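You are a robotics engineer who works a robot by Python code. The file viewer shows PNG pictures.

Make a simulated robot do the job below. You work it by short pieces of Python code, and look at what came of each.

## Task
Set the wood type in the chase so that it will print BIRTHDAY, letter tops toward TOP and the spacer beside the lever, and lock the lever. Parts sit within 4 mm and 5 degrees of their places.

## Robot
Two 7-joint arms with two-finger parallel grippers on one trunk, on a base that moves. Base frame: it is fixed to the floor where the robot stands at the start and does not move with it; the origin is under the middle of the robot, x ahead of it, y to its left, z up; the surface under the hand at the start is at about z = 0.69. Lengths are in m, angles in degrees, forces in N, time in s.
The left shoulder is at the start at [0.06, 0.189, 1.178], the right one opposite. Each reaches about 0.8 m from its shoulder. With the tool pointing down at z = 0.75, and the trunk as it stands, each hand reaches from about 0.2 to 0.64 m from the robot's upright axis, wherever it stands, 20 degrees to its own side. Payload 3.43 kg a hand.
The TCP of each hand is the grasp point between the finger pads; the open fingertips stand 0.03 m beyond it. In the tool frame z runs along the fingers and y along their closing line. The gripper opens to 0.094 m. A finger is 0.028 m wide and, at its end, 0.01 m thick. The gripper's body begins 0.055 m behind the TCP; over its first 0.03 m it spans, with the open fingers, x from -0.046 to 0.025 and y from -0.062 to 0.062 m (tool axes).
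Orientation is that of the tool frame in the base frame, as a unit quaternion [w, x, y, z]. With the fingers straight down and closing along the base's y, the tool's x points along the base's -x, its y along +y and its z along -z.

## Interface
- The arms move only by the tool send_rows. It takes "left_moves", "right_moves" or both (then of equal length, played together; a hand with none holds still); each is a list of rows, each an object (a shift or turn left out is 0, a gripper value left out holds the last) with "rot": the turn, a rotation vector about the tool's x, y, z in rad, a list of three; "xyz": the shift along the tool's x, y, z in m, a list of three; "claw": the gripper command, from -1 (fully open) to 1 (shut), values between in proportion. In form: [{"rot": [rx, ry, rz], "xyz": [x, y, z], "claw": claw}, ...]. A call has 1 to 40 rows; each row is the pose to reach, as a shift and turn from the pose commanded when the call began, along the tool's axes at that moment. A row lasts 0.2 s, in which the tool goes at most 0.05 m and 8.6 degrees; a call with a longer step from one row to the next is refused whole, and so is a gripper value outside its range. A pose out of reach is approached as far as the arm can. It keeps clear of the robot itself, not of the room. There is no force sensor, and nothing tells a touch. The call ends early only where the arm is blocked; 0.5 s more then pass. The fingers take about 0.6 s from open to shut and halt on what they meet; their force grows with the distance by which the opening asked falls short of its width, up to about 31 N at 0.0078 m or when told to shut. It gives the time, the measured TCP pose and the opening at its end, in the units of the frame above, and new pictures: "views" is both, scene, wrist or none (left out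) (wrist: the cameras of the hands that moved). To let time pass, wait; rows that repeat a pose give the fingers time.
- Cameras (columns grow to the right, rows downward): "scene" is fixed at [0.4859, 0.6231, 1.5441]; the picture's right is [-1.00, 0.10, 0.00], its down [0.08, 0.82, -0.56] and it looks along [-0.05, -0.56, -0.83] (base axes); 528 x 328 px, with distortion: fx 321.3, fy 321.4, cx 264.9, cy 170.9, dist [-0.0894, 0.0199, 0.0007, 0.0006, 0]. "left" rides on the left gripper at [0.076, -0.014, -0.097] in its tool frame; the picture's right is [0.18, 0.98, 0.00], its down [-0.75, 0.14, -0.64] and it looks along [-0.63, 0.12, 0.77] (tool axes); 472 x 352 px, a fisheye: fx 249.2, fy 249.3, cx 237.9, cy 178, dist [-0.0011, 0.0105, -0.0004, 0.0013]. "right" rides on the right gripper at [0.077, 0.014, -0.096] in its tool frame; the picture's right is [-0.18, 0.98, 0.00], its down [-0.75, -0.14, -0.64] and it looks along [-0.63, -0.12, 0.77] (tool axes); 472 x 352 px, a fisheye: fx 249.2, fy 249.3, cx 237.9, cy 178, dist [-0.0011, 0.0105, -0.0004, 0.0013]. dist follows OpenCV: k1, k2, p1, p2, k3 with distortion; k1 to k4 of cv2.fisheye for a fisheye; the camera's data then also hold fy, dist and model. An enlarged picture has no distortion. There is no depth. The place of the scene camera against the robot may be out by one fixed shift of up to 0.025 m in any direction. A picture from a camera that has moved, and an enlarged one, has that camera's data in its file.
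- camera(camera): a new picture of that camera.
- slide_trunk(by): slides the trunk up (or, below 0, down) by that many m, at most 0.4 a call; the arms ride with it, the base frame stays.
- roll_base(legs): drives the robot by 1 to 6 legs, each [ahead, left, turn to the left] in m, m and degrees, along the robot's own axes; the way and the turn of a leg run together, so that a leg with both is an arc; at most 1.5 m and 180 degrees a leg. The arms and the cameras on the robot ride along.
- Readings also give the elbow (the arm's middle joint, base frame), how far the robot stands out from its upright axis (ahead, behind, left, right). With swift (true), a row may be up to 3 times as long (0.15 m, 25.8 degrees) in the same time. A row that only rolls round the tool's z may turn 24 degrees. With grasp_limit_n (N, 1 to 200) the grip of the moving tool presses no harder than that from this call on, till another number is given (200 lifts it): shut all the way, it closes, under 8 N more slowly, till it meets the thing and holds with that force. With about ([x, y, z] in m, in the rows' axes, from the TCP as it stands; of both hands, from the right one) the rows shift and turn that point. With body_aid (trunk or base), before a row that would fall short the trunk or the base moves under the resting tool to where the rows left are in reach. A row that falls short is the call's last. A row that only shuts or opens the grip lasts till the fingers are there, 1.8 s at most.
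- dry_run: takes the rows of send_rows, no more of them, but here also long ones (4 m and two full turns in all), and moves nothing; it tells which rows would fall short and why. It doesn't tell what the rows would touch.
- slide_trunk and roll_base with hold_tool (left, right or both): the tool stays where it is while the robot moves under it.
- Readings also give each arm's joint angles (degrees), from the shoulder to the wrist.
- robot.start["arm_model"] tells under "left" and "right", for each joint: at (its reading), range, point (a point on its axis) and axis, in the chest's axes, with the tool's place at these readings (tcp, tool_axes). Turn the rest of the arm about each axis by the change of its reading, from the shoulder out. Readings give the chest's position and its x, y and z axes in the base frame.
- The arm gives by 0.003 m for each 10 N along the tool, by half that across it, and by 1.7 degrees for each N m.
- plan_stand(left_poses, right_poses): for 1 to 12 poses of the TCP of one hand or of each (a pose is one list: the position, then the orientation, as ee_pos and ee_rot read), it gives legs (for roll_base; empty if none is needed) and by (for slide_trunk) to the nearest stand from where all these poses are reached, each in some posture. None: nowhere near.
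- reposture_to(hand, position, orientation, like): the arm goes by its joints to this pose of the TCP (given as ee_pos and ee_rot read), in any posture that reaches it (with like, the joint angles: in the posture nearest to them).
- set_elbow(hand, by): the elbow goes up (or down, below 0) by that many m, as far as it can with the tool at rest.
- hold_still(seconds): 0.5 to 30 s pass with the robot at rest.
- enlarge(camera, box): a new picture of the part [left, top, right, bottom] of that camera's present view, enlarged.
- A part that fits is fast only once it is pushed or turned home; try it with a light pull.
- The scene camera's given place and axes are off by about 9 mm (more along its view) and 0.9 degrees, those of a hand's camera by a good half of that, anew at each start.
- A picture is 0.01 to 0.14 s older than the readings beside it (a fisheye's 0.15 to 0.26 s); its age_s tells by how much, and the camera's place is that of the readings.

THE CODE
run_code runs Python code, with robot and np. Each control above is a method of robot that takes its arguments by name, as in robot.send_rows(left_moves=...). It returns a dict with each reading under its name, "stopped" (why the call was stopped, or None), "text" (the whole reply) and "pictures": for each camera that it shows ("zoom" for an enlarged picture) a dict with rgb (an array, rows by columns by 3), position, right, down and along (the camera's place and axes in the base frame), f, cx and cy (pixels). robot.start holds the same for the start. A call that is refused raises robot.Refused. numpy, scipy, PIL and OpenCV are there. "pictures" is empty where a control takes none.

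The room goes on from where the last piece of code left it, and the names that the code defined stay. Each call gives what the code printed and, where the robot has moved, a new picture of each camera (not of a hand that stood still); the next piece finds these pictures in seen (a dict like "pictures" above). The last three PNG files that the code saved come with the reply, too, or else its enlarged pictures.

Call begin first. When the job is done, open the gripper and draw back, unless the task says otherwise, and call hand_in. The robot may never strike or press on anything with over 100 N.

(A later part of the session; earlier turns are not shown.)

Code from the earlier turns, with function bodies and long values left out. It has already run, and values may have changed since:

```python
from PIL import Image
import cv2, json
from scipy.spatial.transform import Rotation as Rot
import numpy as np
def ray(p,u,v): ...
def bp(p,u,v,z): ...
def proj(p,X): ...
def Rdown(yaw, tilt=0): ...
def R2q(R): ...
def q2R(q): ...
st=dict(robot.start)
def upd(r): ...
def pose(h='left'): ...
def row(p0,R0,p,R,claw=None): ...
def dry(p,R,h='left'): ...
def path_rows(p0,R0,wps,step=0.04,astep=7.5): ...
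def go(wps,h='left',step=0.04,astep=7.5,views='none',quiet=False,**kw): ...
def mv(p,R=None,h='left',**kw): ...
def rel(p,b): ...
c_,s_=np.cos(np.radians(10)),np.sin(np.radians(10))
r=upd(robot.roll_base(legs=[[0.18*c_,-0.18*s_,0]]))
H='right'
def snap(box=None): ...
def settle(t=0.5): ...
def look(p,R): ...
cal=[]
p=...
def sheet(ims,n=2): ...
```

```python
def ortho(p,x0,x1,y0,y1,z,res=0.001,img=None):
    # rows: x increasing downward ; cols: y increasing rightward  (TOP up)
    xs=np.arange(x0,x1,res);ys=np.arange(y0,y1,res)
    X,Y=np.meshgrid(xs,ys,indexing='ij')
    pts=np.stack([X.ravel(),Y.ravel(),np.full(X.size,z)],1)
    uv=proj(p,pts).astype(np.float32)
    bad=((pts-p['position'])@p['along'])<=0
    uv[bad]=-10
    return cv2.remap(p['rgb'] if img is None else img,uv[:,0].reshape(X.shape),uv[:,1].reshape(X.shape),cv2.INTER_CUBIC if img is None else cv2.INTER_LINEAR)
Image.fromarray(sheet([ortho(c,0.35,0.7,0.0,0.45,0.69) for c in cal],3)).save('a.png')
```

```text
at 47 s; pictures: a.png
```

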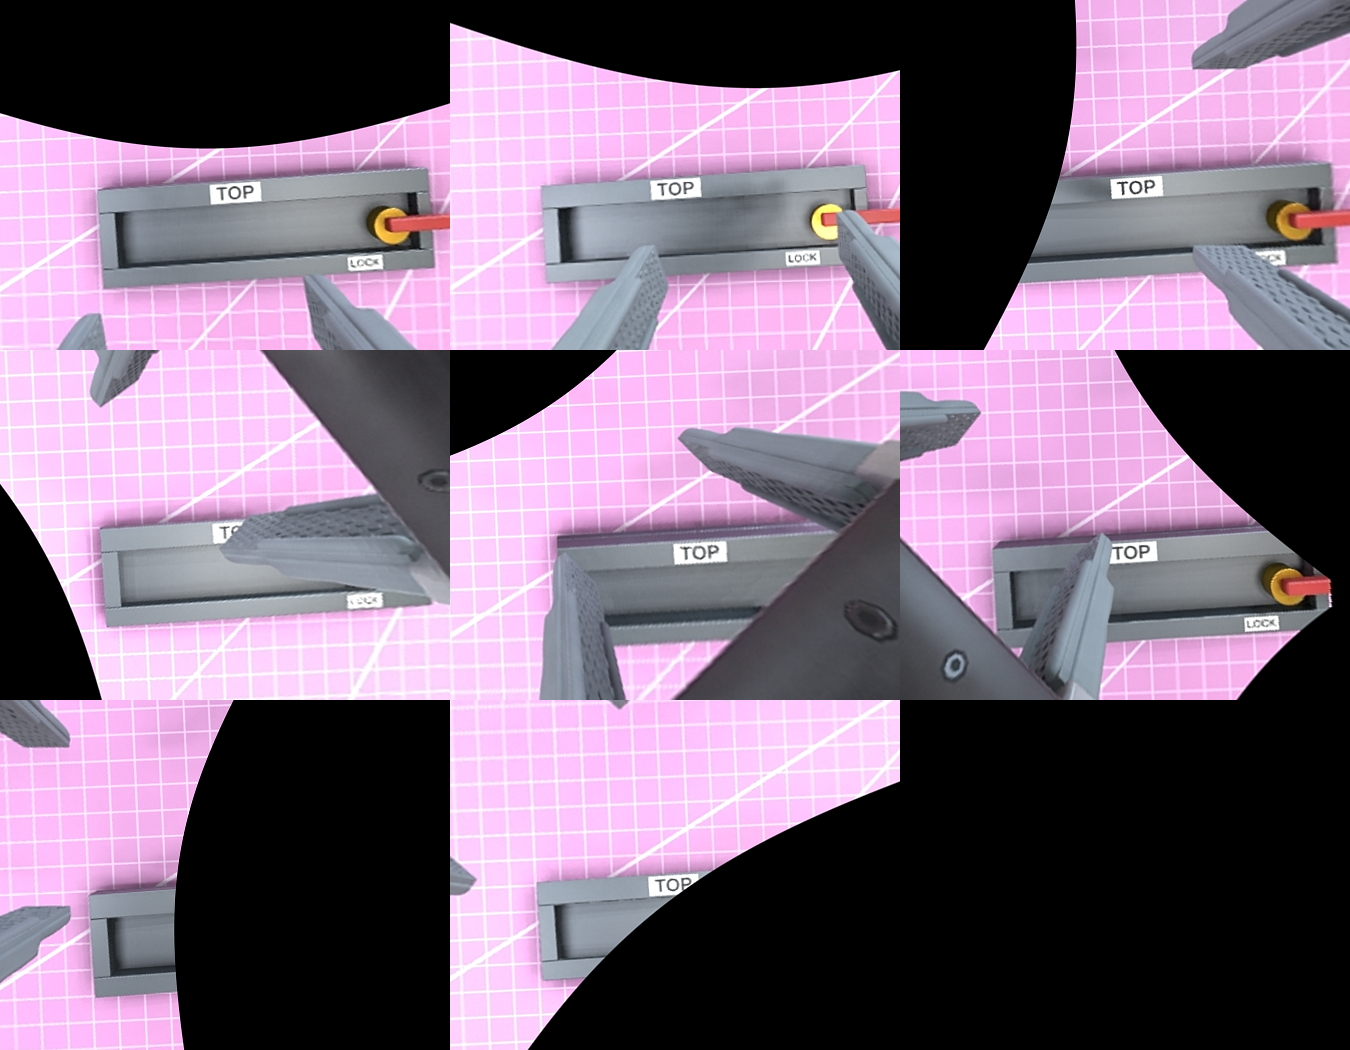

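```python
from scipy import ndimage as ndi
from scipy.optimize import least_squares
def matmask(rgb):
    r,g,b=[rgb[...,i].astype(float) for i in range(3)]
    m=(r>170)&(b>170)&(r-g>3)&(b-g>0)&(g>110)
    m2=(r>225)&(b>225)
    m=(m|m2)
    pink=ndi.uniform_filter(((r-g>25)&(b-g>20)&(r>170)).astype(float),9)>0.3
    return ndi.binary_erosion(m&pink,iterations=2,border_value=0)
def crossings(p,z=0.69,x0=0.28,x1=0.82,y0=-0.35,y1=0.6):
    res=0.001
    o=ortho(p,x0,x1,y0,y1,z,res)[...,1].astype(np.float32)
    m=ortho(p,x0,x1,y0,y1,z,res,img=matmask(p['rgb']).astype(np.float32))>0.99
    m=ndi.binary_erosion(m,iterations=6)
    rx=-ndi.gaussian_filter(o,(1.3,3.5),order=(2,0)); ry=-ndi.gaussian_filter(o,(3.5,1.3),order=(0,2))
    s=np.sqrt(np.clip(rx,0,None)*np.clip(ry,0,None))
    pk=(s==ndi.maximum_filter(s,13))&m&(s>0.8)
    out=[]
    for i,j in zip(*np.nonzero(pk)):
        a,b,c=rx[i-1:i+2,j];d1=a-2*b+c
        a2,b2,c2=ry[i,j-1:j+2];d2=a2-2*b2+c2
        if d1>=0 or d2>=0: continue
        di=0.5*(a-c)/d1;dj=0.5*(a2-c2)/d2
        if abs(di)>1 or abs(dj)>1: continue
        X=np.array([x0+(i+di)*res,y0+(j+dj)*res,z])
        dd=X-p['position']
        if np.linalg.norm(dd[:2])>1.3*abs(dd[2]): continue
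        out.append(X)
    return np.array(out)
CR=[crossings(c) for c in cal]
for X in CR:
    best=None
    for pitch in np.arange(0.0235,0.0275,0.00005):
        for th in np.radians(np.arange(0,4,0.1)):
            u=X[:,0]*np.cos(th)+X[:,1]*np.sin(th);v=-X[:,0]*np.sin(th)+X[:,1]*np.cos(th)
            eu=np.exp(2j*np.pi*(u-0.5)/pitch).mean();ev=np.exp(2j*np.pi*(v-0.15)/pitch).mean()
            s=abs(eu)+abs(ev)
            if best is None or s>best[0]: best=(s,pitch,np.degrees(th),np.angle(eu)/2/np.pi*pitch,np.angle(ev)/2/np.pi*pitch)
    print(len(X),np.array(best))
```

```text
417 [ 0.7842  0.0259  2.3    -0.0102  0.0028]
517 [ 0.8032  0.0256  2.3    -0.0105  0.0036]
348 [ 0.8147  0.026   2.3     0.0068 -0.0009]
443 [ 0.8174  0.0257  2.3     0.0038 -0.0045]
303 [0.8711 0.0258 2.4    0.0119 0.0031]
341 [ 0.8159  0.0257  2.2    -0.0069 -0.0018]
322 [ 0.8177  0.026   2.5    -0.0071 -0.0081]
601 [ 0.8202  0.0258  2.3     0.0126 -0.0102]
at 47 s; pictures: none, as the robot has not moved
```

```python
def fixcam(p,dx):
    q=dict(p)
    Rm=np.array([p['right'],p['down'],p['along']]).T
    U,_,Vt=np.linalg.svd(Rm);Rm=U@Vt
    q['position']=np.array(p['position'])+Rm@dx[:3]
    Rn=Rm@Rot.from_rotvec(dx[3:6]).as_matrix()
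    q['right'],q['down'],q['along']=Rn[:,0],Rn[:,1],Rn[:,2]
    return q
obs=[]
for c,X in zip(cal,CR):
    best=None
    for pitch in np.arange(0.025,0.0265,0.00005):
        for th in np.radians(np.arange(1.5,3,0.1)):
            u=(X[:,0]-0.5)*np.cos(th)+(X[:,1]-0.15)*np.sin(th);v=-(X[:,0]-0.5)*np.sin(th)+(X[:,1]-0.15)*np.cos(th)
            eu=np.exp(2j*np.pi*u/pitch).mean();ev=np.exp(2j*np.pi*v/pitch).mean()
            s=abs(eu)+abs(ev)
            if best is None or s>best[0]: best=(s,pitch,th,np.angle(eu)/2/np.pi*pitch,np.angle(ev)/2/np.pi*pitch,u,v)
    s,pitch,th,u0,v0,u,v=best
    obs.append([c,X,pitch,u0,v0,u,v])
    print(np.round([pitch,u0,v0],4))
```

```text
[ 0.0259  0.01   -0.0029]
[ 0.0256  0.0094 -0.0018]
[ 0.026   0.0012 -0.0067]
[ 0.0257 -0.0018 -0.01  ]
[ 0.0258  0.0061 -0.0016]
[ 0.0257 -0.0122 -0.0082]
[ 0.026   0.0128 -0.0121]
[0.0258 0.007  0.01  ]
at 47 s; pictures: none, as the robot has not moved
```

```python
D=[]
for c,X,pitch,u0,v0,u,v in obs:
    u0=(u0-0.006+pitch/2)%pitch-pitch/2+0.006; v0=(v0+0.008+pitch/2)%pitch-pitch/2-0.008
    iu=np.round((u-u0)/pitch);iv=np.round((v-v0)/pitch)
    ok=(np.abs(u-u0-iu*pitch)<0.003)&(np.abs(v-v0-iv*pitch)<0.003)
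    D.append((c,proj(c,X[ok]),np.stack([iu[ok],iv[ok]],1)))
    print(ok.sum(),end=' ')
def gridpts(g,ij):
    x0,y0,z,th,pu,pv,tx,ty=g
    u=ij[:,0]*pu;v=ij[:,1]*pv
    return np.stack([x0+u*np.cos(th)-v*np.sin(th),y0+u*np.sin(th)+v*np.cos(th),z+tx*u+ty*v],1)
def resid(x):
    return np.concatenate([(proj(fixcam(c,x[:6]),gridpts(x[6:],ij))-uv).ravel() for c,uv,ij in D])
x0=np.r_[np.zeros(6),0.506,0.142,0.69,np.radians(2.3),0.0256,0.0256,0,0]
sol=least_squares(resid,x0,loss='soft_l1',f_scale=0.5,x_scale=0.001)
print(sol.x, np.median(np.abs(sol.fun)))
DX=sol.x[:6];G=sol.x[6:]
for c,uv,ij in D:
    f=lambda d:(proj(fixcam(fixcam(c,DX),d),gridpts(G,ij))-uv).ravel()
    s=least_squares(f,np.zeros(6),loss='soft_l1',f_scale=0.3,x_scale=0.001)
    q=fixcam(fixcam(c,DX),s.x)
    print(np.round(np.median(np.abs(f(np.zeros(6)))),2),np.round(np.median(np.abs(s.fun)),2),np.round((q['position']-fixcam(c,DX)['position'])*1000,1),np.round(np.degrees(s.x[3:]),2))
```

```text
143 181 115 150 108 111 106 194 [-0.0033 -0.0013 -0.0001  0.005  -0.0098 -0.0014  0.5066  0.1414  0.6921  0.0379  0.0255  0.0254  0.      0.0028] 0.320543658441963
0.31 0.15 [-0.6  1.  -0.7] [-0.07 -0.12  0.  ]
0.19 0.11 [0.6 0.1 0.6] [ 0.09 -0.05 -0.04]
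0.3 0.13 [-0.4 -0.1 -1.3] [-0.18  0.03 -0.02]
0.41 0.12 [ 0.2 -0.9 -0.7] [-0.22 -0.25 -0.  ]
0.23 0.12 [-0.8 -0.5 -0.2] [-0.15 -0.02  0.01]
0.36 0.13 [0.9 0.5 0.6] [ 0.11 -0.03 -0.04]
0.78 0.13 [-0.1 -1.   0.1] [ 0.06 -0.22 -0.04]
0.29 0.1 [ 1.9 -1.4 -0.1] [-0.09 -0.15 -0.15]
at 47 s; pictures: none, as the robot has not moved
```

```python
mv([0.5,0.1,0.92],Rdown(0),H)
r=upd(robot.slide_trunk(by=-0.12,hold_tool='right'))
print(r['text'])
def cs(box=None): return fixcam(snap(box),DX)
def lookc(p,R):
    d=dry(p,R,H)['text']
    if 'every row' not in d: print('NOT REACHABLE',d); return None
    mv(p,R,H,quiet=True); settle(); return cs()
tv=[]
for p,yaw,tilt in [([0.53,-0.13,0.86],-20,0),([0.58,-0.15,0.84],-20,10),([0.55,-0.16,0.84],-90,0),([0.47,-0.15,0.84],-100,10)]:
    c=lookc(p,Rdown(yaw,tilt))
    if c: tv.append(c); print(st['right_joint angles'])
Image.fromarray(sheet([c['rgb'] for c in tv],2)).save('a.png')
```

```text
right at [0.5002 0.099  0.9212] err mm [ 0.2 -1.   1.2] deg 0.3 open 0.0937
t: 53.1
left_ee_pos: [0.0281, 0.7026, 0.9938]
left_ee_rot: [0.01, -0.339, 0.941, -0.003]
left_opening: 0.094
left_joint angles: [122.0, 4.6, 30.5, 120.8, 2.0, 24.9, -94.1]
left_elbow: [0.1234, 0.5969, 1.4359]
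right_ee_pos: [0.5005, 0.0992, 0.9214]
right_ee_rot: [-0.001, 0.001, 1.0, 0.001]
right_opening: 0.0937
right_joint angles: [16.9, 21.0, 25.5, 133.7, -85.9, -0.2, 79.0]
right_elbow: [0.4677, 0.1024, 1.3967]
right hand out of reach, approached as far as the arm can: row 1
trunk travel left (down, up): [-0.723, 0.267]
robot x, y, heading: [0.1832, 0.3054, 10.0]
stands out: [0.339, 0.256, 0.483, 0.318]
chest position: [0.1813, 0.3015, 1.1644]
chest axes: [[0.985, 0.1724, 0.0001], [-0.1724, 0.985, -0.0004], [-0.0002, 0.0003, 1.0]]
NOT REACHABLE right hand would fall short: row 1 (row 1: joint 5 at its end (1 is at the shoulder); short by 0.084 m and 7.0 degrees; another posture of the arm reaches the last pose; with body_aid the robot looks for a place from which the rows are in reach)
right at [ 0.5819 -0.1524  0.8385] err mm [ 1.9 -2.4 -1.5] deg 0.5 open 0.0937
[50.5, 65.2, 0.9, 89.1, -5.5, 34.2, -15.7]
right at [ 0.5467 -0.1589  0.8414] err mm [-3.3  1.1  1.4] deg 0.3 open 0.0937
[55.7, 56.3, 7.9, 100.6, -0.8, 15.1, 44.8]
[68.2, 52.8, 12.5, 105.5, 22.4, 17.8, 20.0]
at 61 s; pictures: scene, right, left, a.png
```

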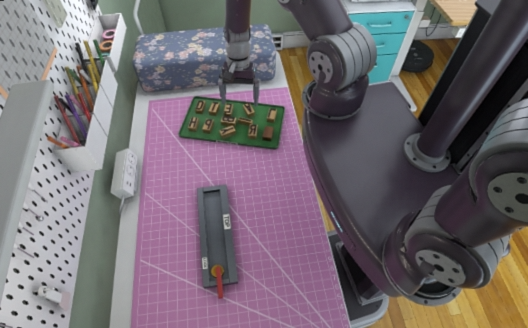

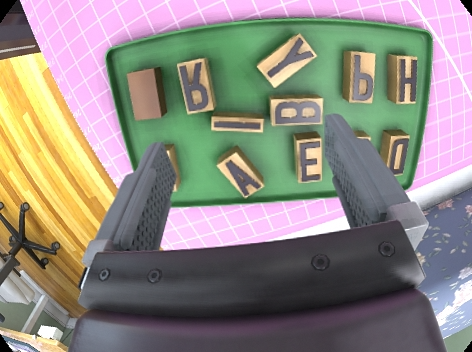

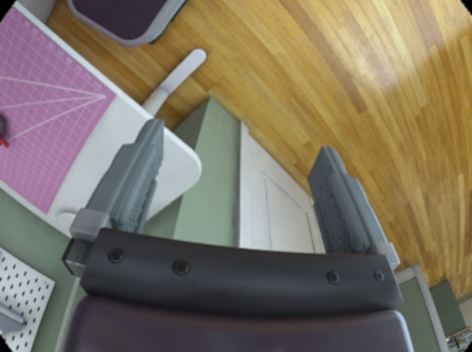

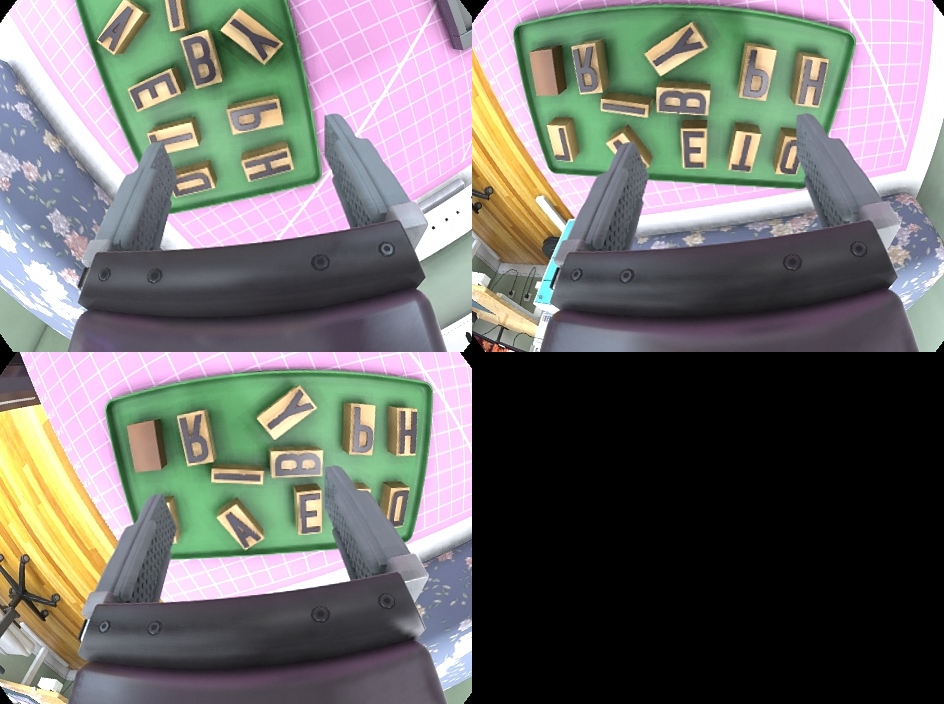

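```python
mv([0.55,-0.17,0.85],Rdown(-100,10),H)
r=upd(robot.slide_trunk(by=-0.07,hold_tool='right'))
print(r['stopped'],st['chest position'],st['right_joint angles'])
for p,yaw,tilt in [([0.56,-0.23,0.85],-100,10),([0.48,-0.22,0.85],-100,10),([0.5,-0.15,0.87],-10,10)]:
    c=lookc(p,Rdown(yaw,tilt))
    if c: tv.append(c); print(st['right_joint angles'])
def dark(o): 
    o=o.astype(np.float32); return ndi.gaussian_filter(o[...,0],1)-ndi.gaussian_filter(o[...,0],6)
for nm,(x,y) in dict(B=(0.54,-0.17),Y=(0.543,-0.12),P=(0.61,-0.154),H=(0.66,-0.17)).items():
    sc=[]
    zs=np.arange(0.705,0.74,0.001)
    for z in zs:
        os_=[dark(ortho(c,x-0.02,x+0.02,y-0.02,y+0.02,z,0.0005)) for c in tv]
        os_=[(o/np.linalg.norm(o)).ravel() for o in os_]
        M=np.array(os_)@np.array(os_).T
        sc.append(np.mean(M[np.triu_indices(len(os_),1)]))
    print(nm,zs[np.argmax(sc)],max(sc))
Image.fromarray(sheet([ortho(c,0.34,0.72,-0.32,-0.05,0.72,0.0008) for c in tv],3)).save('a.png')
```

```text
right at [ 0.5513 -0.1685  0.8506] err mm [1.3 1.5 0.6] deg 0.6 open 0.0937
None [0.181, 0.3011, 1.1045] [60.2, 49.4, 4.0, 98.0, 12.6, 36.0, 39.0]
[63.9, 57.9, 0.0, 84.0, 9.7, 45.7, 38.8]
[72.2, 49.6, 5.1, 96.5, 10.3, 37.1, 29.1]
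[57.1, 39.2, 9.7, 107.2, -11.7, 32.3, -27.1]
B 0.718 0.67521924
Y 0.718 0.44072667
P 0.717 0.65562725
H 0.714 0.4702524
at 71 s; pictures: scene, right, left, a.png
```

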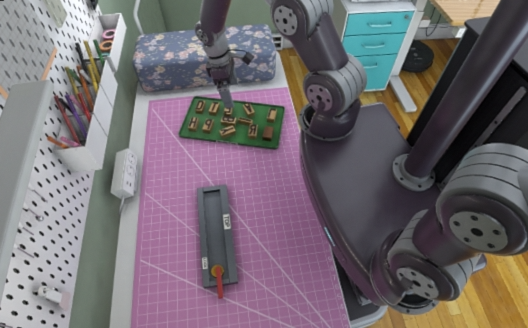

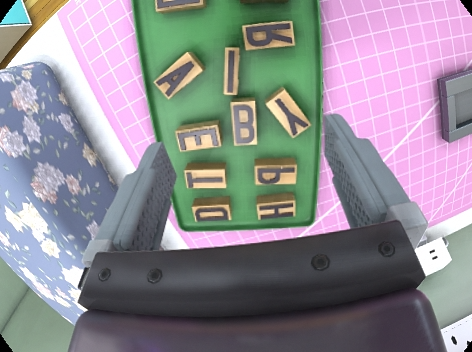

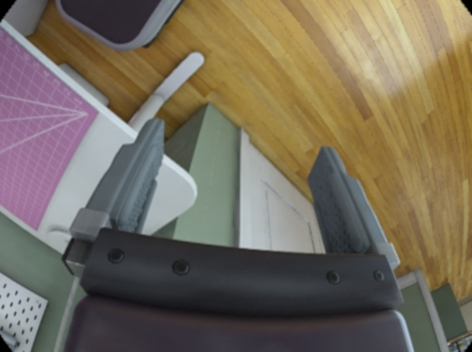

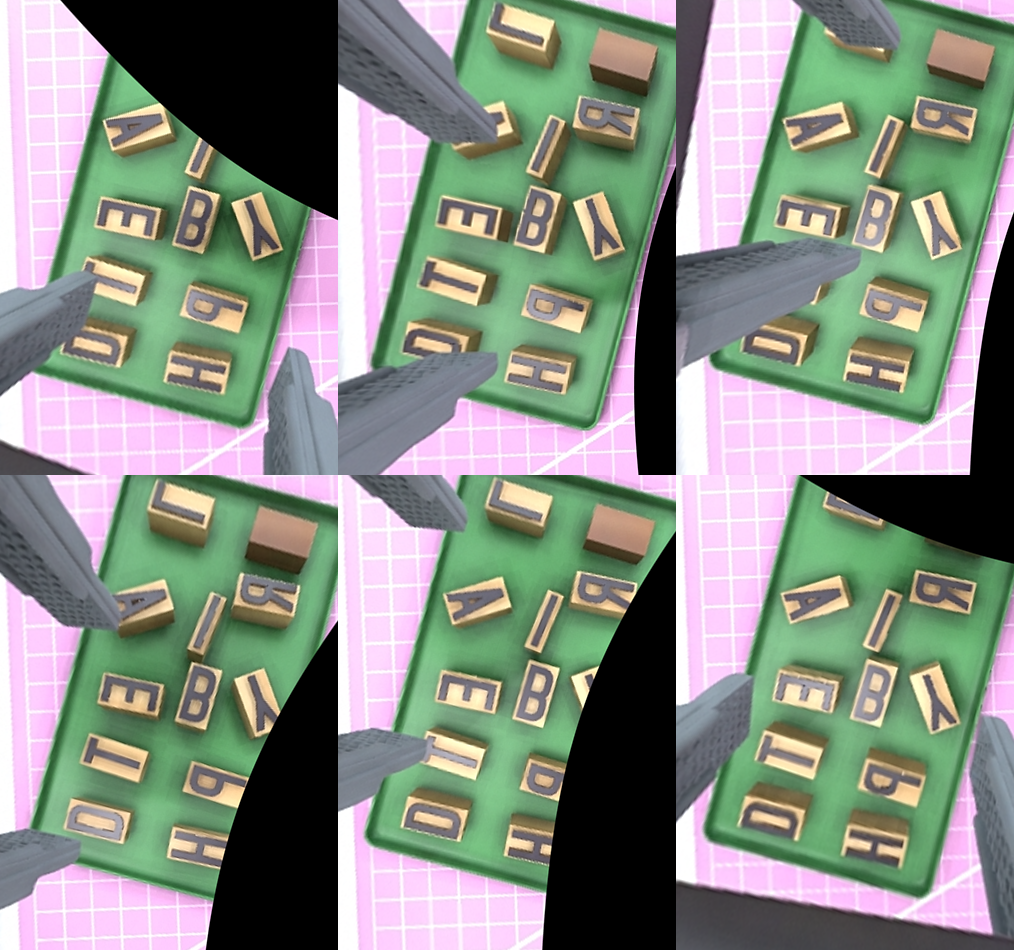

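```python
def zoom_at(X,half,ref=None):
    ref=ref or cs()
    u,v=proj(ref,X)[0]
    hw=half
    box=[int(max(0,u-hw)),int(max(0,v-hw)),int(min(472,u+hw)),int(min(352,v+hw))]
    return cs(box)
CAMOFF=np.array([0.077,0.014,-0.096])
def view_pose(X,yaw,tilt,ztcp):
    R=Rdown(yaw,tilt);o=R@CAMOFF
    return [X[0]-o[0],X[1]-o[1],ztcp],R
def grid_overlay(o,x0,y0,res,step=0.01):
    o=o.copy()
    for x in np.arange(np.ceil(x0/step)*step,x0+o.shape[0]*res,step):
        i=int(round((x-x0)/res));cv2.line(o,(0,i),(6,i),(255,0,0),1);cv2.putText(o,'%d'%round(x*1000),(7,i+4),0,0.35,(255,0,0),1)
    for y in np.arange(np.ceil(y0/step)*step,y0+o.shape[1]*res,step):
        j=int(round((y-y0)/res));cv2.line(o,(j,0),(j,6),(255,0,0),1);cv2.putText(o,'%d'%round(y*1000),(j-12,17),0,0.35,(255,0,0),1)
    return o
est=dict(D=(0.615,-0.243),T=(0.565,-0.228),A=(0.440,-0.208),H=(0.638,-0.16),B=(0.513,-0.16),I=(0.457,-0.152),Y=(0.521,-0.11),R=(0.433,-0.105),S=(0.384,-0.093))
Z={}
for grp,ctr in [('BIYR',(0.485,-0.135)),('AS',(0.42,-0.15)),('DTH',(0.60,-0.2))]:
    p,R=view_pose(ctr,-90,15,0.84)
    ref=lookc(p,R)
    print(st['right_joint angles'])
    for n in grp: Z[n]=zoom_at([*est[n],0.717],50,ref)
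ims=[]
for n in 'BIRTHDAYS':
    x,y=est[n];ims.append(grid_overlay(ortho(Z[n],x-0.04,x+0.04,y-0.04,y+0.04,0.717,0.0002),x-0.04,y-0.04,0.0002))
Image.fromarray(sheet(ims,3)).save('a.png')
```

```text
[71.4, 47.3, 9.9, 97.8, 11.1, 39.0, 18.9]
[80.7, 45.1, 11.8, 100.8, 8.8, 36.8, 11.7]
NOT REACHABLE right hand would fall short: row 1 (row 1: joint 6 at its end (1 is at the shoulder); short by 0.025 m and 0.0 degrees; the last pose is in reach with the trunk moved by 0.1 m; with body_aid the robot looks for a place from which the rows are in reach)
[80.7, 45.1, 11.8, 100.8, 8.8, 36.8, 11.7]
Traceback (most recent call last):
  File "code20", line 29, in <module>
    Image.fromarray(sheet(ims,3)).save('a.png')
                    ~~~~~^^^^^^^
  File "code13", line 20, in sheet
    return np.vstack([np.hstack(ims[i:i+n]) for i in range(0,len(ims),n)])
                      ~~~~~~~~~^^^^^^^^^^^^
ValueError: all the input array dimensions except for the concatenation axis must match exactly, but along dimension 0, the array at index 0 has size 401 and the array at index 1 has size 400
at 75 s; pictures: scene, right, 173_zoom.png, 175_zoom.png, 177_zoom.png
```

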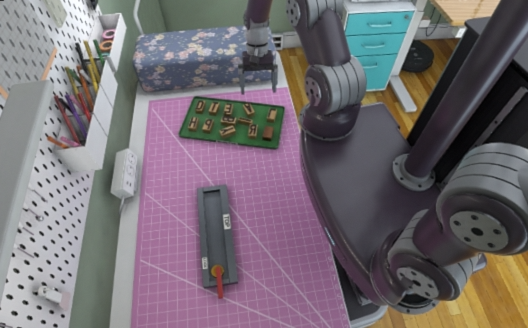

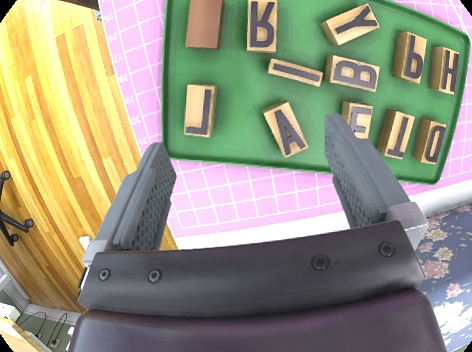

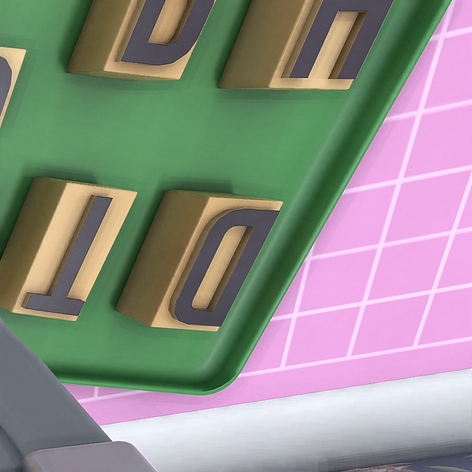

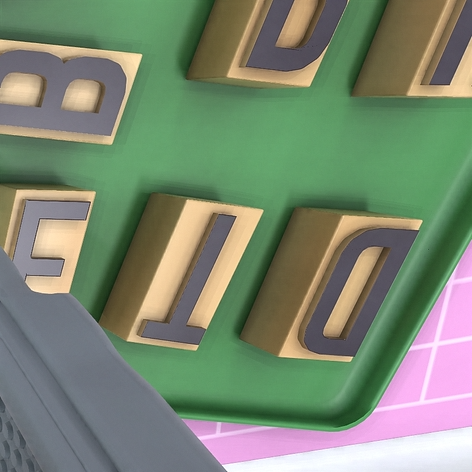

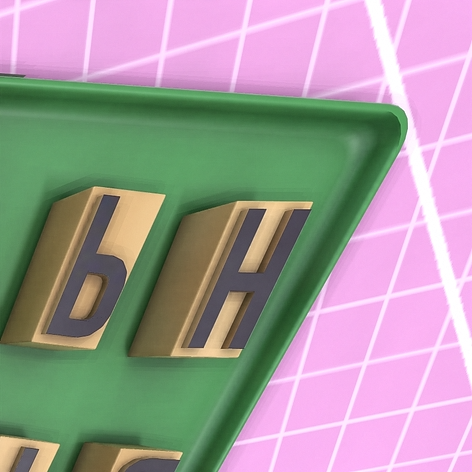

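```python
def ortho(p,x0,x1,y0,y1,z,res=0.001,img=None):
    xs=x0+res*np.arange(int(round((x1-x0)/res)));ys=y0+res*np.arange(int(round((y1-y0)/res)))
    X,Y=np.meshgrid(xs,ys,indexing='ij')
    pts=np.stack([X.ravel(),Y.ravel(),np.full(X.size,z)],1)
    uv=proj(p,pts).astype(np.float32)
    bad=((pts-p['position'])@p['along'])<=0
    uv[bad]=-10
    return cv2.remap(p['rgb'] if img is None else img,uv[:,0].reshape(X.shape),uv[:,1].reshape(X.shape),cv2.INTER_CUBIC if img is None else cv2.INTER_LINEAR)
ref=lookc([0.60,-0.21,0.82],Rdown(-90,5))
print(st['right_joint angles'])
for n in 'DTH': Z[n]=zoom_at([*est[n],0.717],50,ref)
ims=[]
for n in 'BIRTHDAYS':
    x,y=est[n];ims.append(grid_overlay(ortho(Z[n],x-0.04,x+0.04,y-0.04,y+0.04,0.717,0.0002),x-0.04,y-0.04,0.0002))
Image.fromarray(sheet(ims,3)).save('a.png')
```

```text
right at [ 0.5981 -0.2128  0.8203] err mm [-1.9 -2.8  0.3] deg 0.6 open 0.0937
[57.3, 58.9, 5.9, 78.9, 4.8, 39.9, 39.1]
at 77 s; pictures: scene, right, a.png
```

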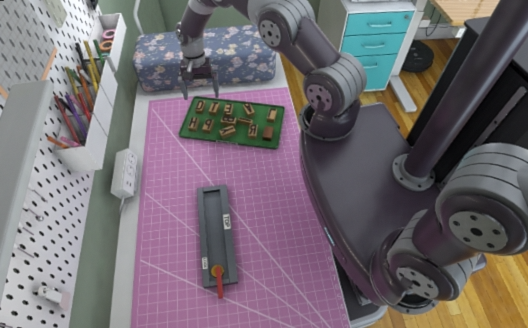

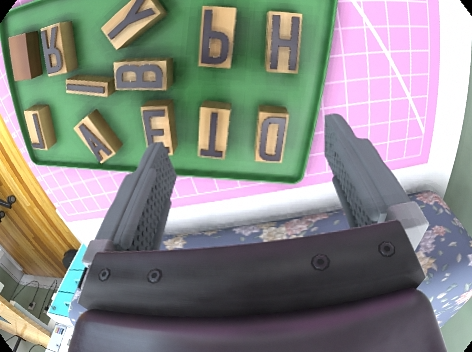

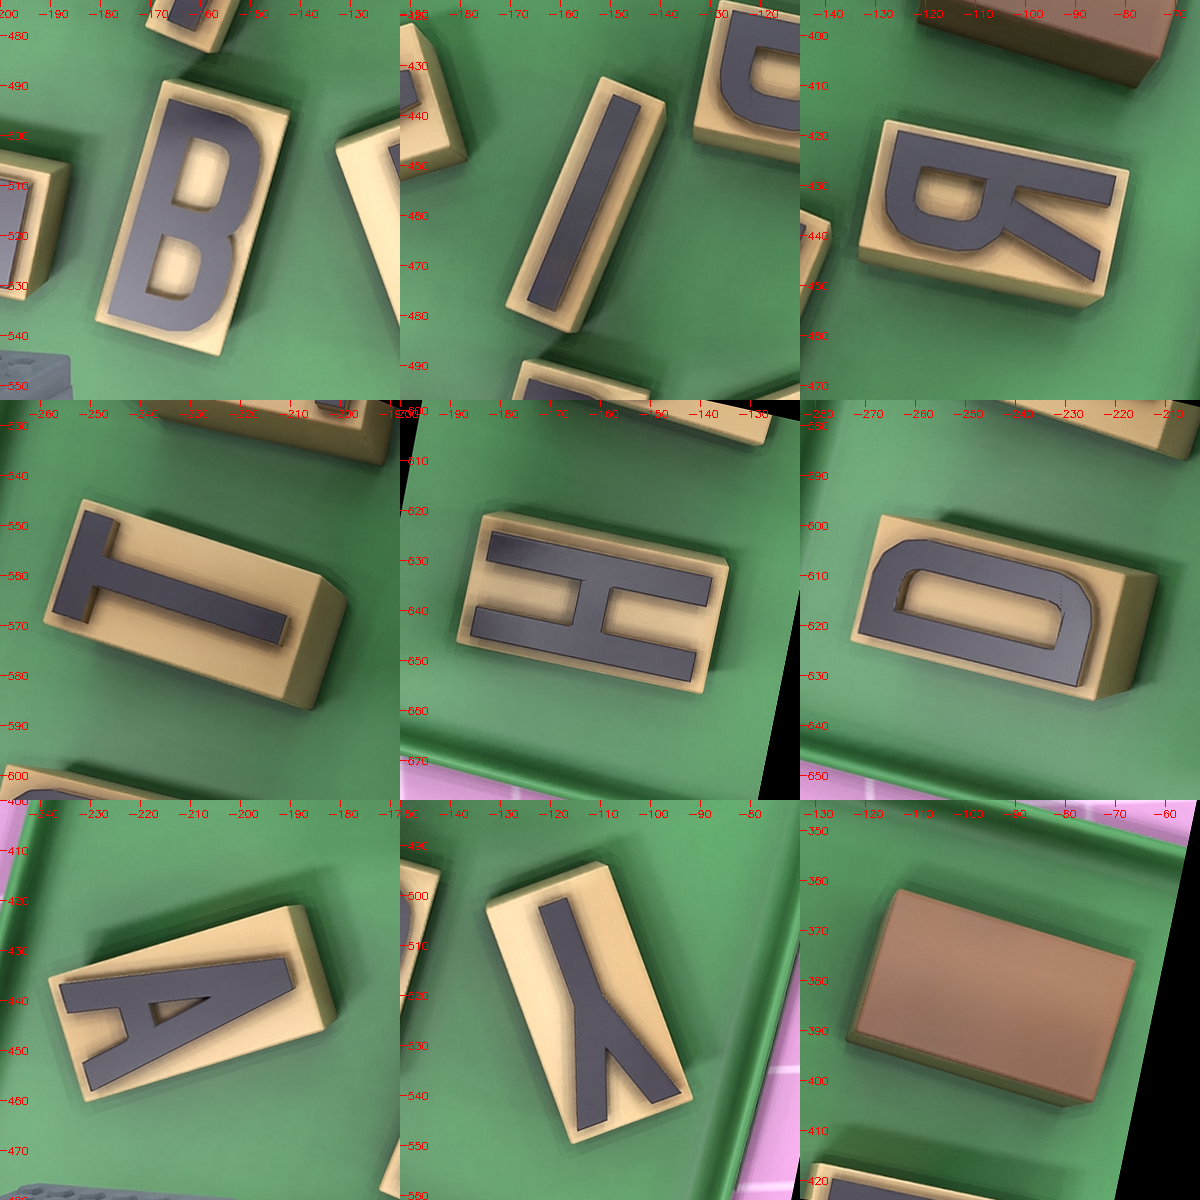

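```python
PCS=dict(B=(0.51635,-0.16155,-15.8,0.026),I=(0.45785,-0.1549,-22.6,0.014),R=(0.4346,-0.1062,-101.6,0.026),T=(0.56465,-0.2315,-107.6,0.026),
 H=(0.63875,-0.16145,-101.8,0.026),D=(0.6163,-0.2454,76.4,0.026),A=(0.44065,-0.21055,106.6,0.026),Y=(0.5218,-0.11205,19.9,0.026),S=(0.3831,-0.09405,73.1,0.030))
CV=[]
for p,yaw,tilt in [([0.62,0.06,0.82],-30,10),([0.67,0.13,0.80],0,10),([0.66,0.36,0.81],0,10),([0.6,0.27,0.80],80,0),([0.58,0.2,0.80],-80,0)]:
    ref=lookc(p,Rdown(yaw,tilt))
    if ref is None: continue
    print(st['right_joint angles'])
    e={'ref':ref}
    for nm,X in dict(e0=[0.58,0.125,0.705],e1=[0.565,0.385,0.705]).items():
        u,v=proj(ref,X)[0]
        if 20<u<450 and 0<v<230: e[nm]=zoom_at(X,70,ref)
    CV.append(e);print(e.keys())
Image.fromarray(sheet([e['ref']['rgb'] for e in CV],3)).save('a.png')
ims=[grid_overlay(ortho(e['e0'],0.52,0.64,0.08,0.18,0.708,0.00025),0.52,0.08,0.00025) for e in CV if 'e0' in e]
Image.fromarray(sheet(ims,3)).save('b.png')
ims=[grid_overlay(ortho(e['e1'],0.505,0.625,0.33,0.47,0.708,0.00025),0.505,0.33,0.00025) for e in CV if 'e1' in e]
Image.fromarray(sheet(ims,2)).save('c.png')
```

```text
[22.4, 44.0, 16.9, 100.5, 6.2, 28.2, 11.7]
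dict_keys(['ref', 'e0'])
right at [0.667  0.1297 0.8001] err mm [-3.  -0.3  0.1] deg 0.3 open 0.0937
[9.6, 52.4, 13.7, 89.0, 0.1, 34.9, 0.7]
dict_keys(['ref', 'e0'])
[-18.7, 59.0, 9.2, 76.2, 7.1, 44.4, 23.0]
dict_keys(['ref', 'e0', 'e1'])
[-13.9, 41.9, 22.3, 103.1, -1.2, 12.7, -55.1]
dict_keys(['ref', 'e1'])
[-3.2, 39.9, 23.9, 111.8, 4.6, 4.2, 88.6]
dict_keys(['ref', 'e0'])
at 93 s; pictures: scene, right, a.png, b.png, c.png
```

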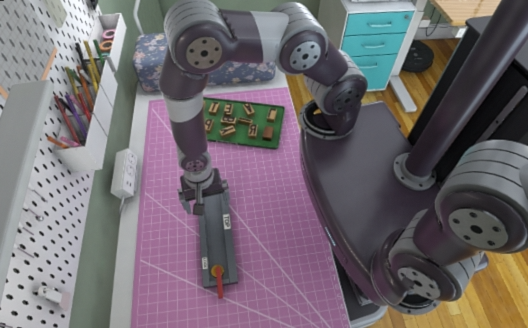

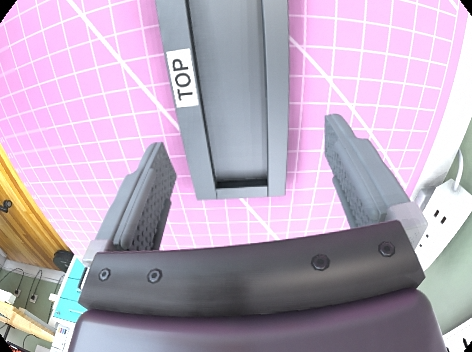

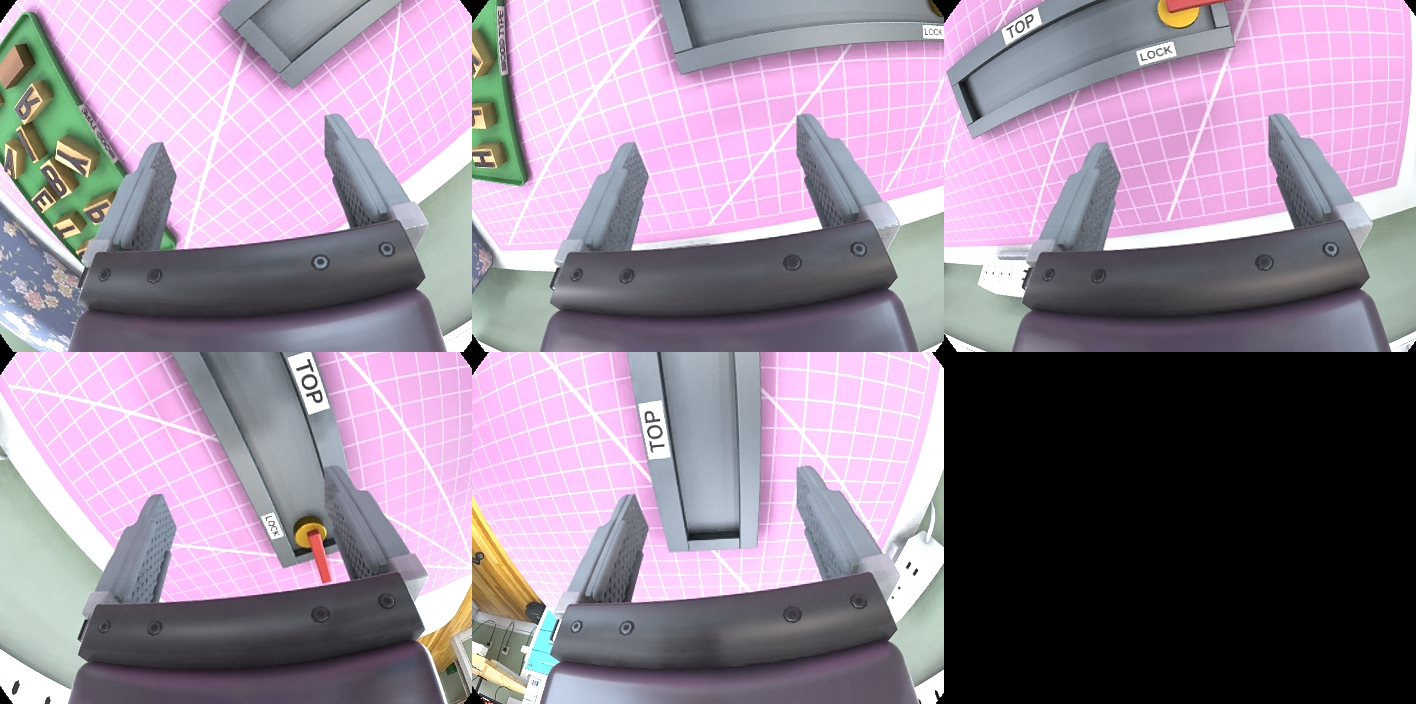

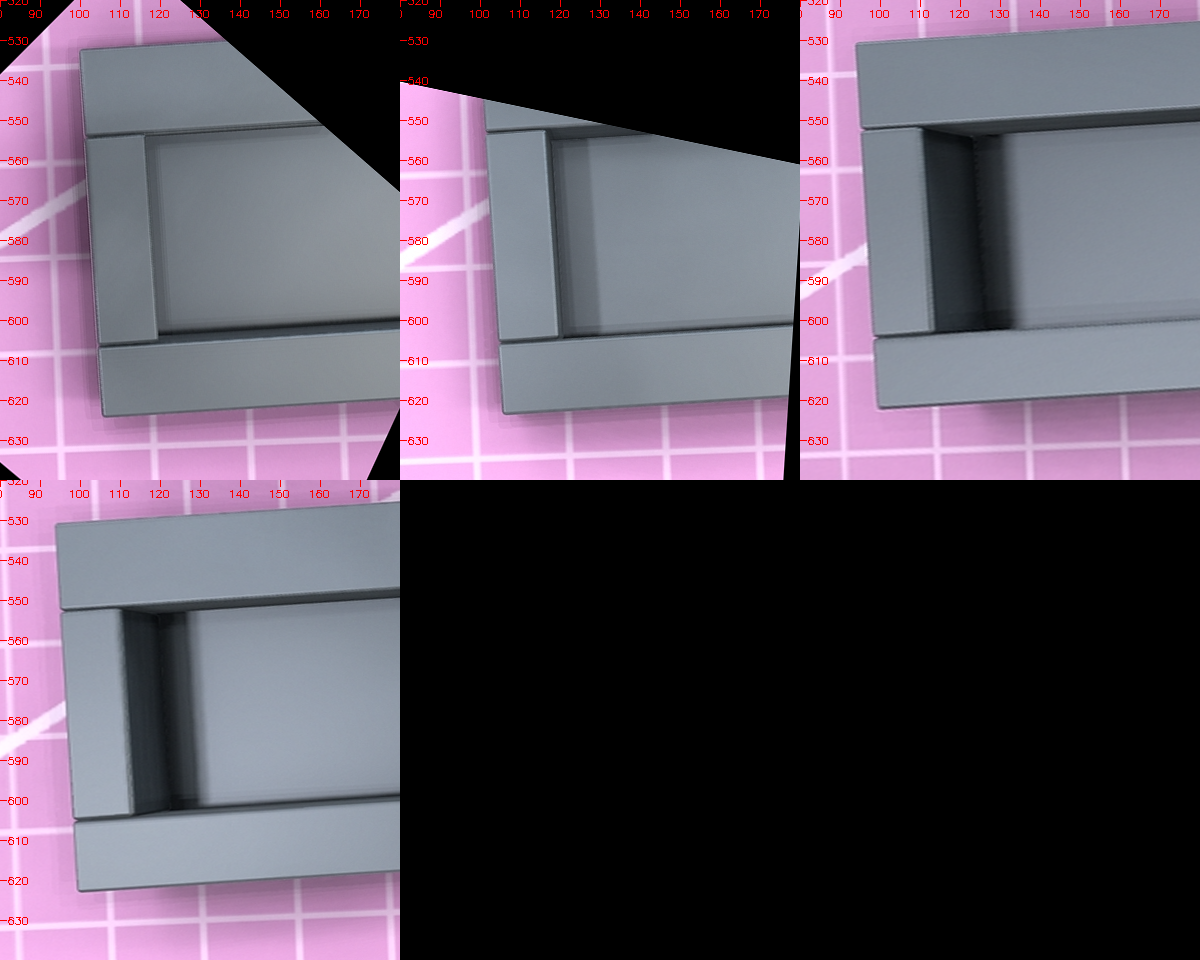

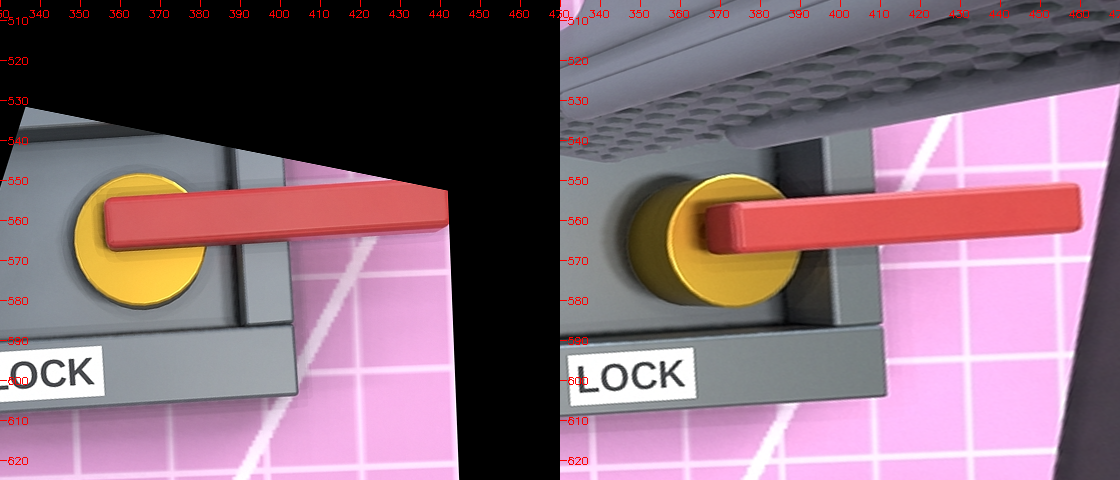

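```python
def refine(c,verbose=True):
    cp=c['position']
    X=crossings(c,z=0.6921,x0=max(0.28,cp[0]-0.28),x1=min(0.82,cp[0]+0.28),y0=max(-0.35,cp[1]-0.28),y1=min(0.6,cp[1]+0.28))
    x0,y0,z,th,pu,pv=G[:6]
    u=(X[:,0]-x0)*np.cos(th)+(X[:,1]-y0)*np.sin(th);v=-(X[:,0]-x0)*np.sin(th)+(X[:,1]-y0)*np.cos(th)
    iu=np.round(u/pu);iv=np.round(v/pv)
    ok=(np.abs(u-iu*pu)<0.004)&(np.abs(v-iv*pv)<0.004)
    uv=proj(c,X[ok]);W=gridpts(G,np.stack([iu[ok],iv[ok]],1))
    f=lambda d:np.r_[(proj(fixcam(c,d),W)-uv).ravel(),d[:3]/0.002*0.3,d[3:]/0.005*0.3]
    s=least_squares(f,np.zeros(6),loss='cauchy',f_scale=0.3,x_scale=0.001)
    if verbose: print('refine n',ok.sum(),'res %.2f'%np.median(np.abs(s.fun)),np.round((fixcam(c,s.x)['position']-cp)*1000,1),np.round(np.degrees(s.x[3:]),2))
    return s.x
def tri(cams,uvs):
    A=np.zeros((3,3));b=np.zeros(3)
    for c,uv in zip(cams,uvs):
        d=ray(c,*uv);M=np.eye(3)-np.outer(d,d);A+=M;b+=M@c['position']
    X=np.linalg.solve(A,b)
    e=[np.linalg.norm(np.cross(ray(c,*uv),X-c['position']))*1000 for c,uv in zip(cams,uvs)]
    return X,np.round(e,2)
for e in CV: e['d']=refine(e['ref'])
E0=[e for e in CV if 'e0' in e];E1=[e for e in CV if 'e1' in e]
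def tri_o(E,key,pts,x0,y0,res,z,tw,th_,n):
    cams=[];uvs=[]
    for k,(e,pt) in enumerate(zip(E,pts)):
        if pt is None: continue
        X=[x0+(pt[1]-th_*(k//n))*res,y0+(pt[0]-tw*(k%n))*res,z]
        uvs.append(proj(e[key],X)[0]);cams.append(fixcam(e[key],e['d']))
    return tri(cams,uvs)
for nm,pts in dict(inA=[(144,135),(546,130),(921,127),(121,608)],inB=[(158,341),(558,336),(934,332),(133,814)],outA=[(80,50),None,(856,43),(56,524)],outB=[(103,416),(503,414),(878,409),(79,891)],floorA=[None,None,(973,138),(158,614)]).items():
    print(nm,*tri_o(E0,'e0',pts,0.52,0.08,0.00025,0.708,400,480,3))
for nm,pts in dict(inB=[(246,325),(833,327)],outB=[(297,395),(887,396)],cam=[(140,239),(734,240)],levtip=[(447,226),(1081,230)],levroot=[(108,247),(733,252)]).items():
    print(nm,*tri_o(E1,'e1',pts,0.505,0.33,0.00025,0.708,560,480,2))
```

```text
refine n 103 res 0.12 [ 0.9  0.6 -0.3] [ 0.14  0.01 -0.08]
refine n 112 res 0.14 [ 0.3 -0.  -1.3] [ 0.02  0.02 -0.03]
refine n 111 res 0.13 [ 0.6  2.2 -0.2] [-0.2  -0.04 -0.14]
refine n 104 res 0.14 [-0.2 -0.4 -0.2] [-0.18 -0.14 -0.14]
refine n 104 res 0.16 [2.3 1.6 0.7] [ 0.13 -0.19 -0.03]
inA [0.5544 0.1167 0.7126] [0.37 0.46 0.3  0.52]
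inB [0.6046 0.1199 0.7129] [0.33 0.28 0.44 0.54]
outA [0.5338 0.1007 0.7126] [0.09 0.33 0.39]
outB [0.6233 0.1066 0.7129] [0.15 0.26 0.3  0.36]
floorA [0.5538 0.1126 0.6978] [0.18 0.18]
inB [0.5874 0.3926 0.7133] [0.42 0.42]
outB [0.6042 0.405  0.7141] [0.58 0.58]
cam [0.5666 0.3668 0.7149] [0.64 0.64]
levtip [0.5648 0.4379 0.7239] [0.77 0.77]
levroot [0.5697 0.3596 0.7224] [0.62 0.62]
at 93 s; pictures: none, as the robot has not moved
```

```python
def grip(w=None,claw=None,n=2,**kw):
    if claw is None: claw=1-w/0.047
    r=upd(robot.send_rows(**{H+'_moves':[{'claw':float(claw)}]*n},**kw))
    if r['stopped']: print('STOPPED',r['stopped'])
    return st[H+'_opening']
mv([0.56,0.02,0.82],Rdown(-86),H)
FT=[]
for w in [0.094,0.05,0.02]:
    print(grip(w));settle()
    c=cs();p,R=pose(H)
    e={'w':st[H+'_opening'],'ref':c}
    for s in (-1,1):
        e[s]=zoom_at(p+R@[0.005,s*(e['w']/2+0.002),0.022],40,c)
    FT.append(e)
Image.fromarray(sheet([e[s]['rgb'] for s in(-1,1) for e in FT],3)).save('a.png')
z=robot.enlarge(camera='scene',box=[170,120,270,182])['pictures']['zoom']
Image.fromarray(z['rgb']).save('b.png')
```

```text
right at [0.5611 0.0217 0.8181] err mm [ 1.1  1.7 -1.9] deg 0.5 open 0.0937
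0.0937
0.0502
0.0203
at 98 s; pictures: scene, right, a.png, b.png
```

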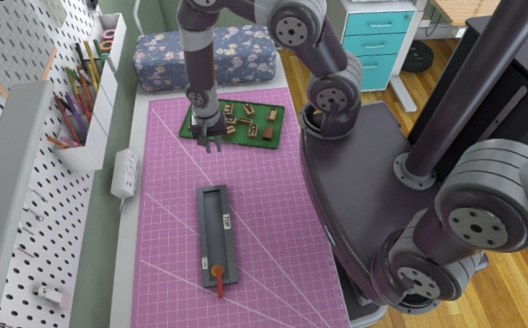

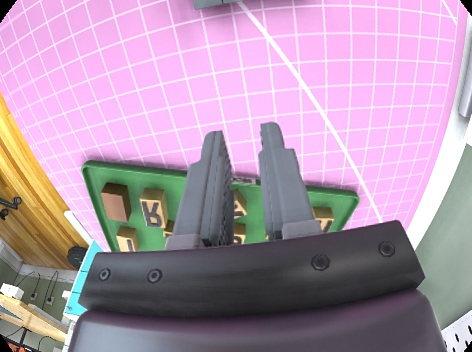

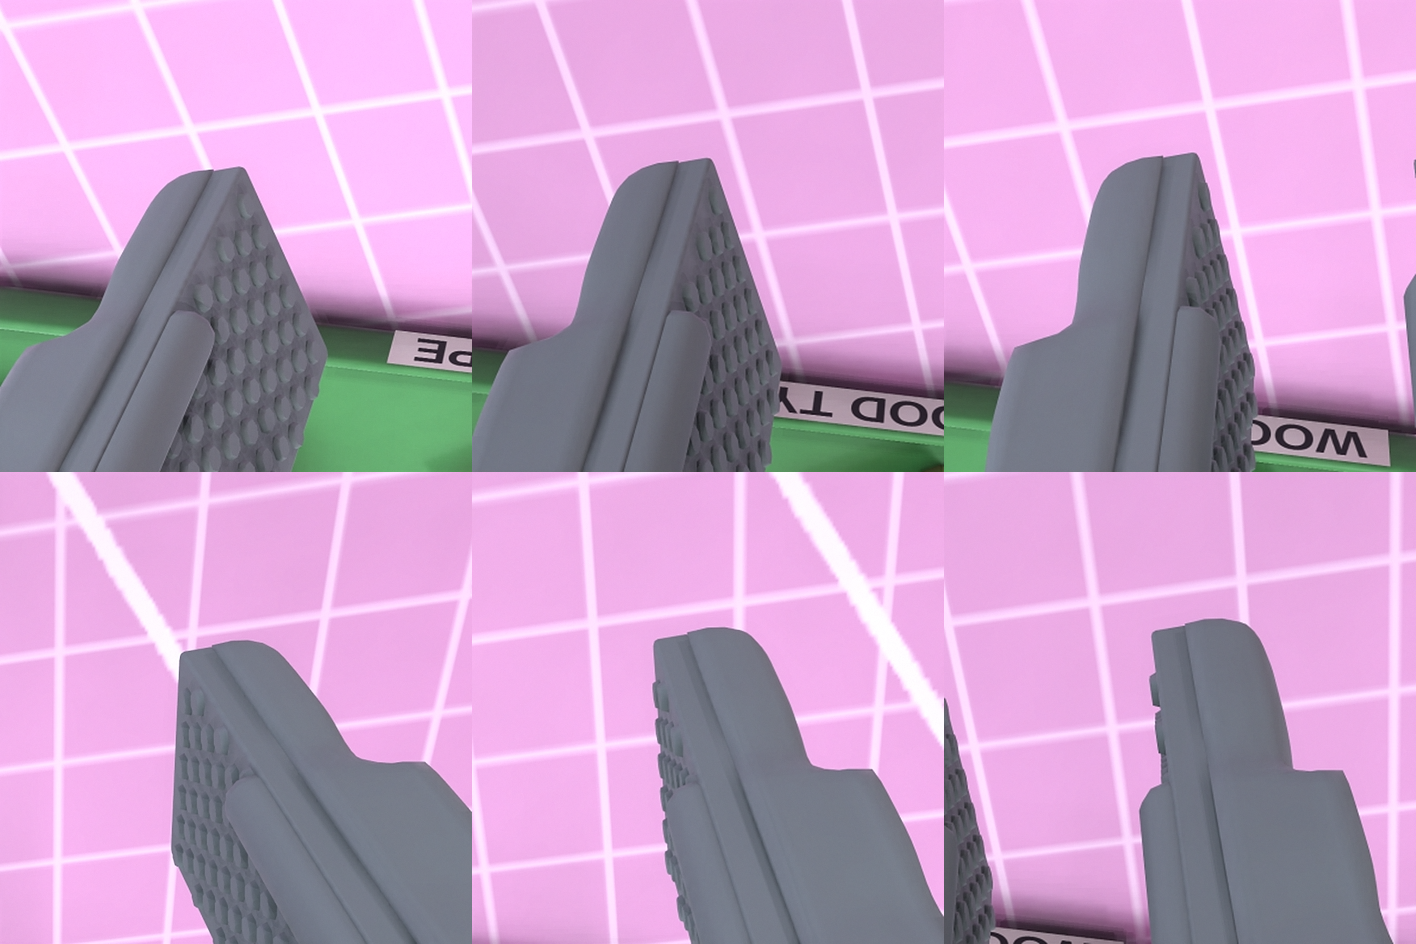

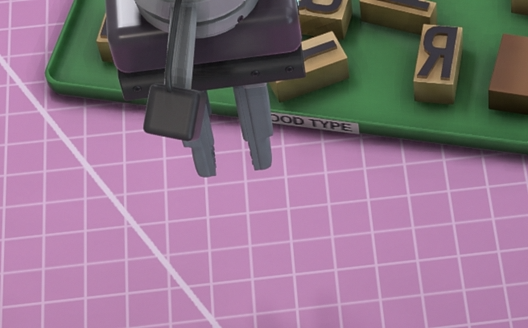

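```python
def tool_of(c):
    # tool pose as the camera's (finer) data imply
    return c['tool']
def intool(c):
    p,R=c['tool'];q=dict(c)
    q['position']=R.T@(c['position']-p)
    for k in('right','down','along'): q[k]=R.T@c[k]
    return q
for s,nm,pts in [(-1,'near',[(244,168),(711,159),(1197,154)]),(-1,'far',[(328,355),(781,362),(1255,366)]),(1,'near',[(180,653),(654,641),(1152,632)]),(1,'far',[(172,862),None,None])]:
    cams=[];uvs=[]
    for k,(e,pt) in enumerate(zip(FT,pts)):
        if pt is None: continue
        q=intool(e[s]);q['position']=q['position']-np.array([0,s*e['w']/2,0])
        cams.append(q);uvs.append((pt[0]-472*k,pt[1]-472*(s>0)))
    if len(cams)>1: print(s,nm,*tri(cams,uvs))
print(intool(FT[0]['ref'])['position'])
print(grip(0.094))
```

```text
-1 near [0.0153 0.0007 0.0213] [0.3  0.71 0.45]
-1 far [-0.0095  0.0011  0.0205] [0.42 0.77 0.43]
1 near [0.0091 0.0008 0.0336] [0.33 0.68 0.44]
[ 0.0768  0.0104 -0.0957]
0.0939
at 99 s; pictures: scene, right
```

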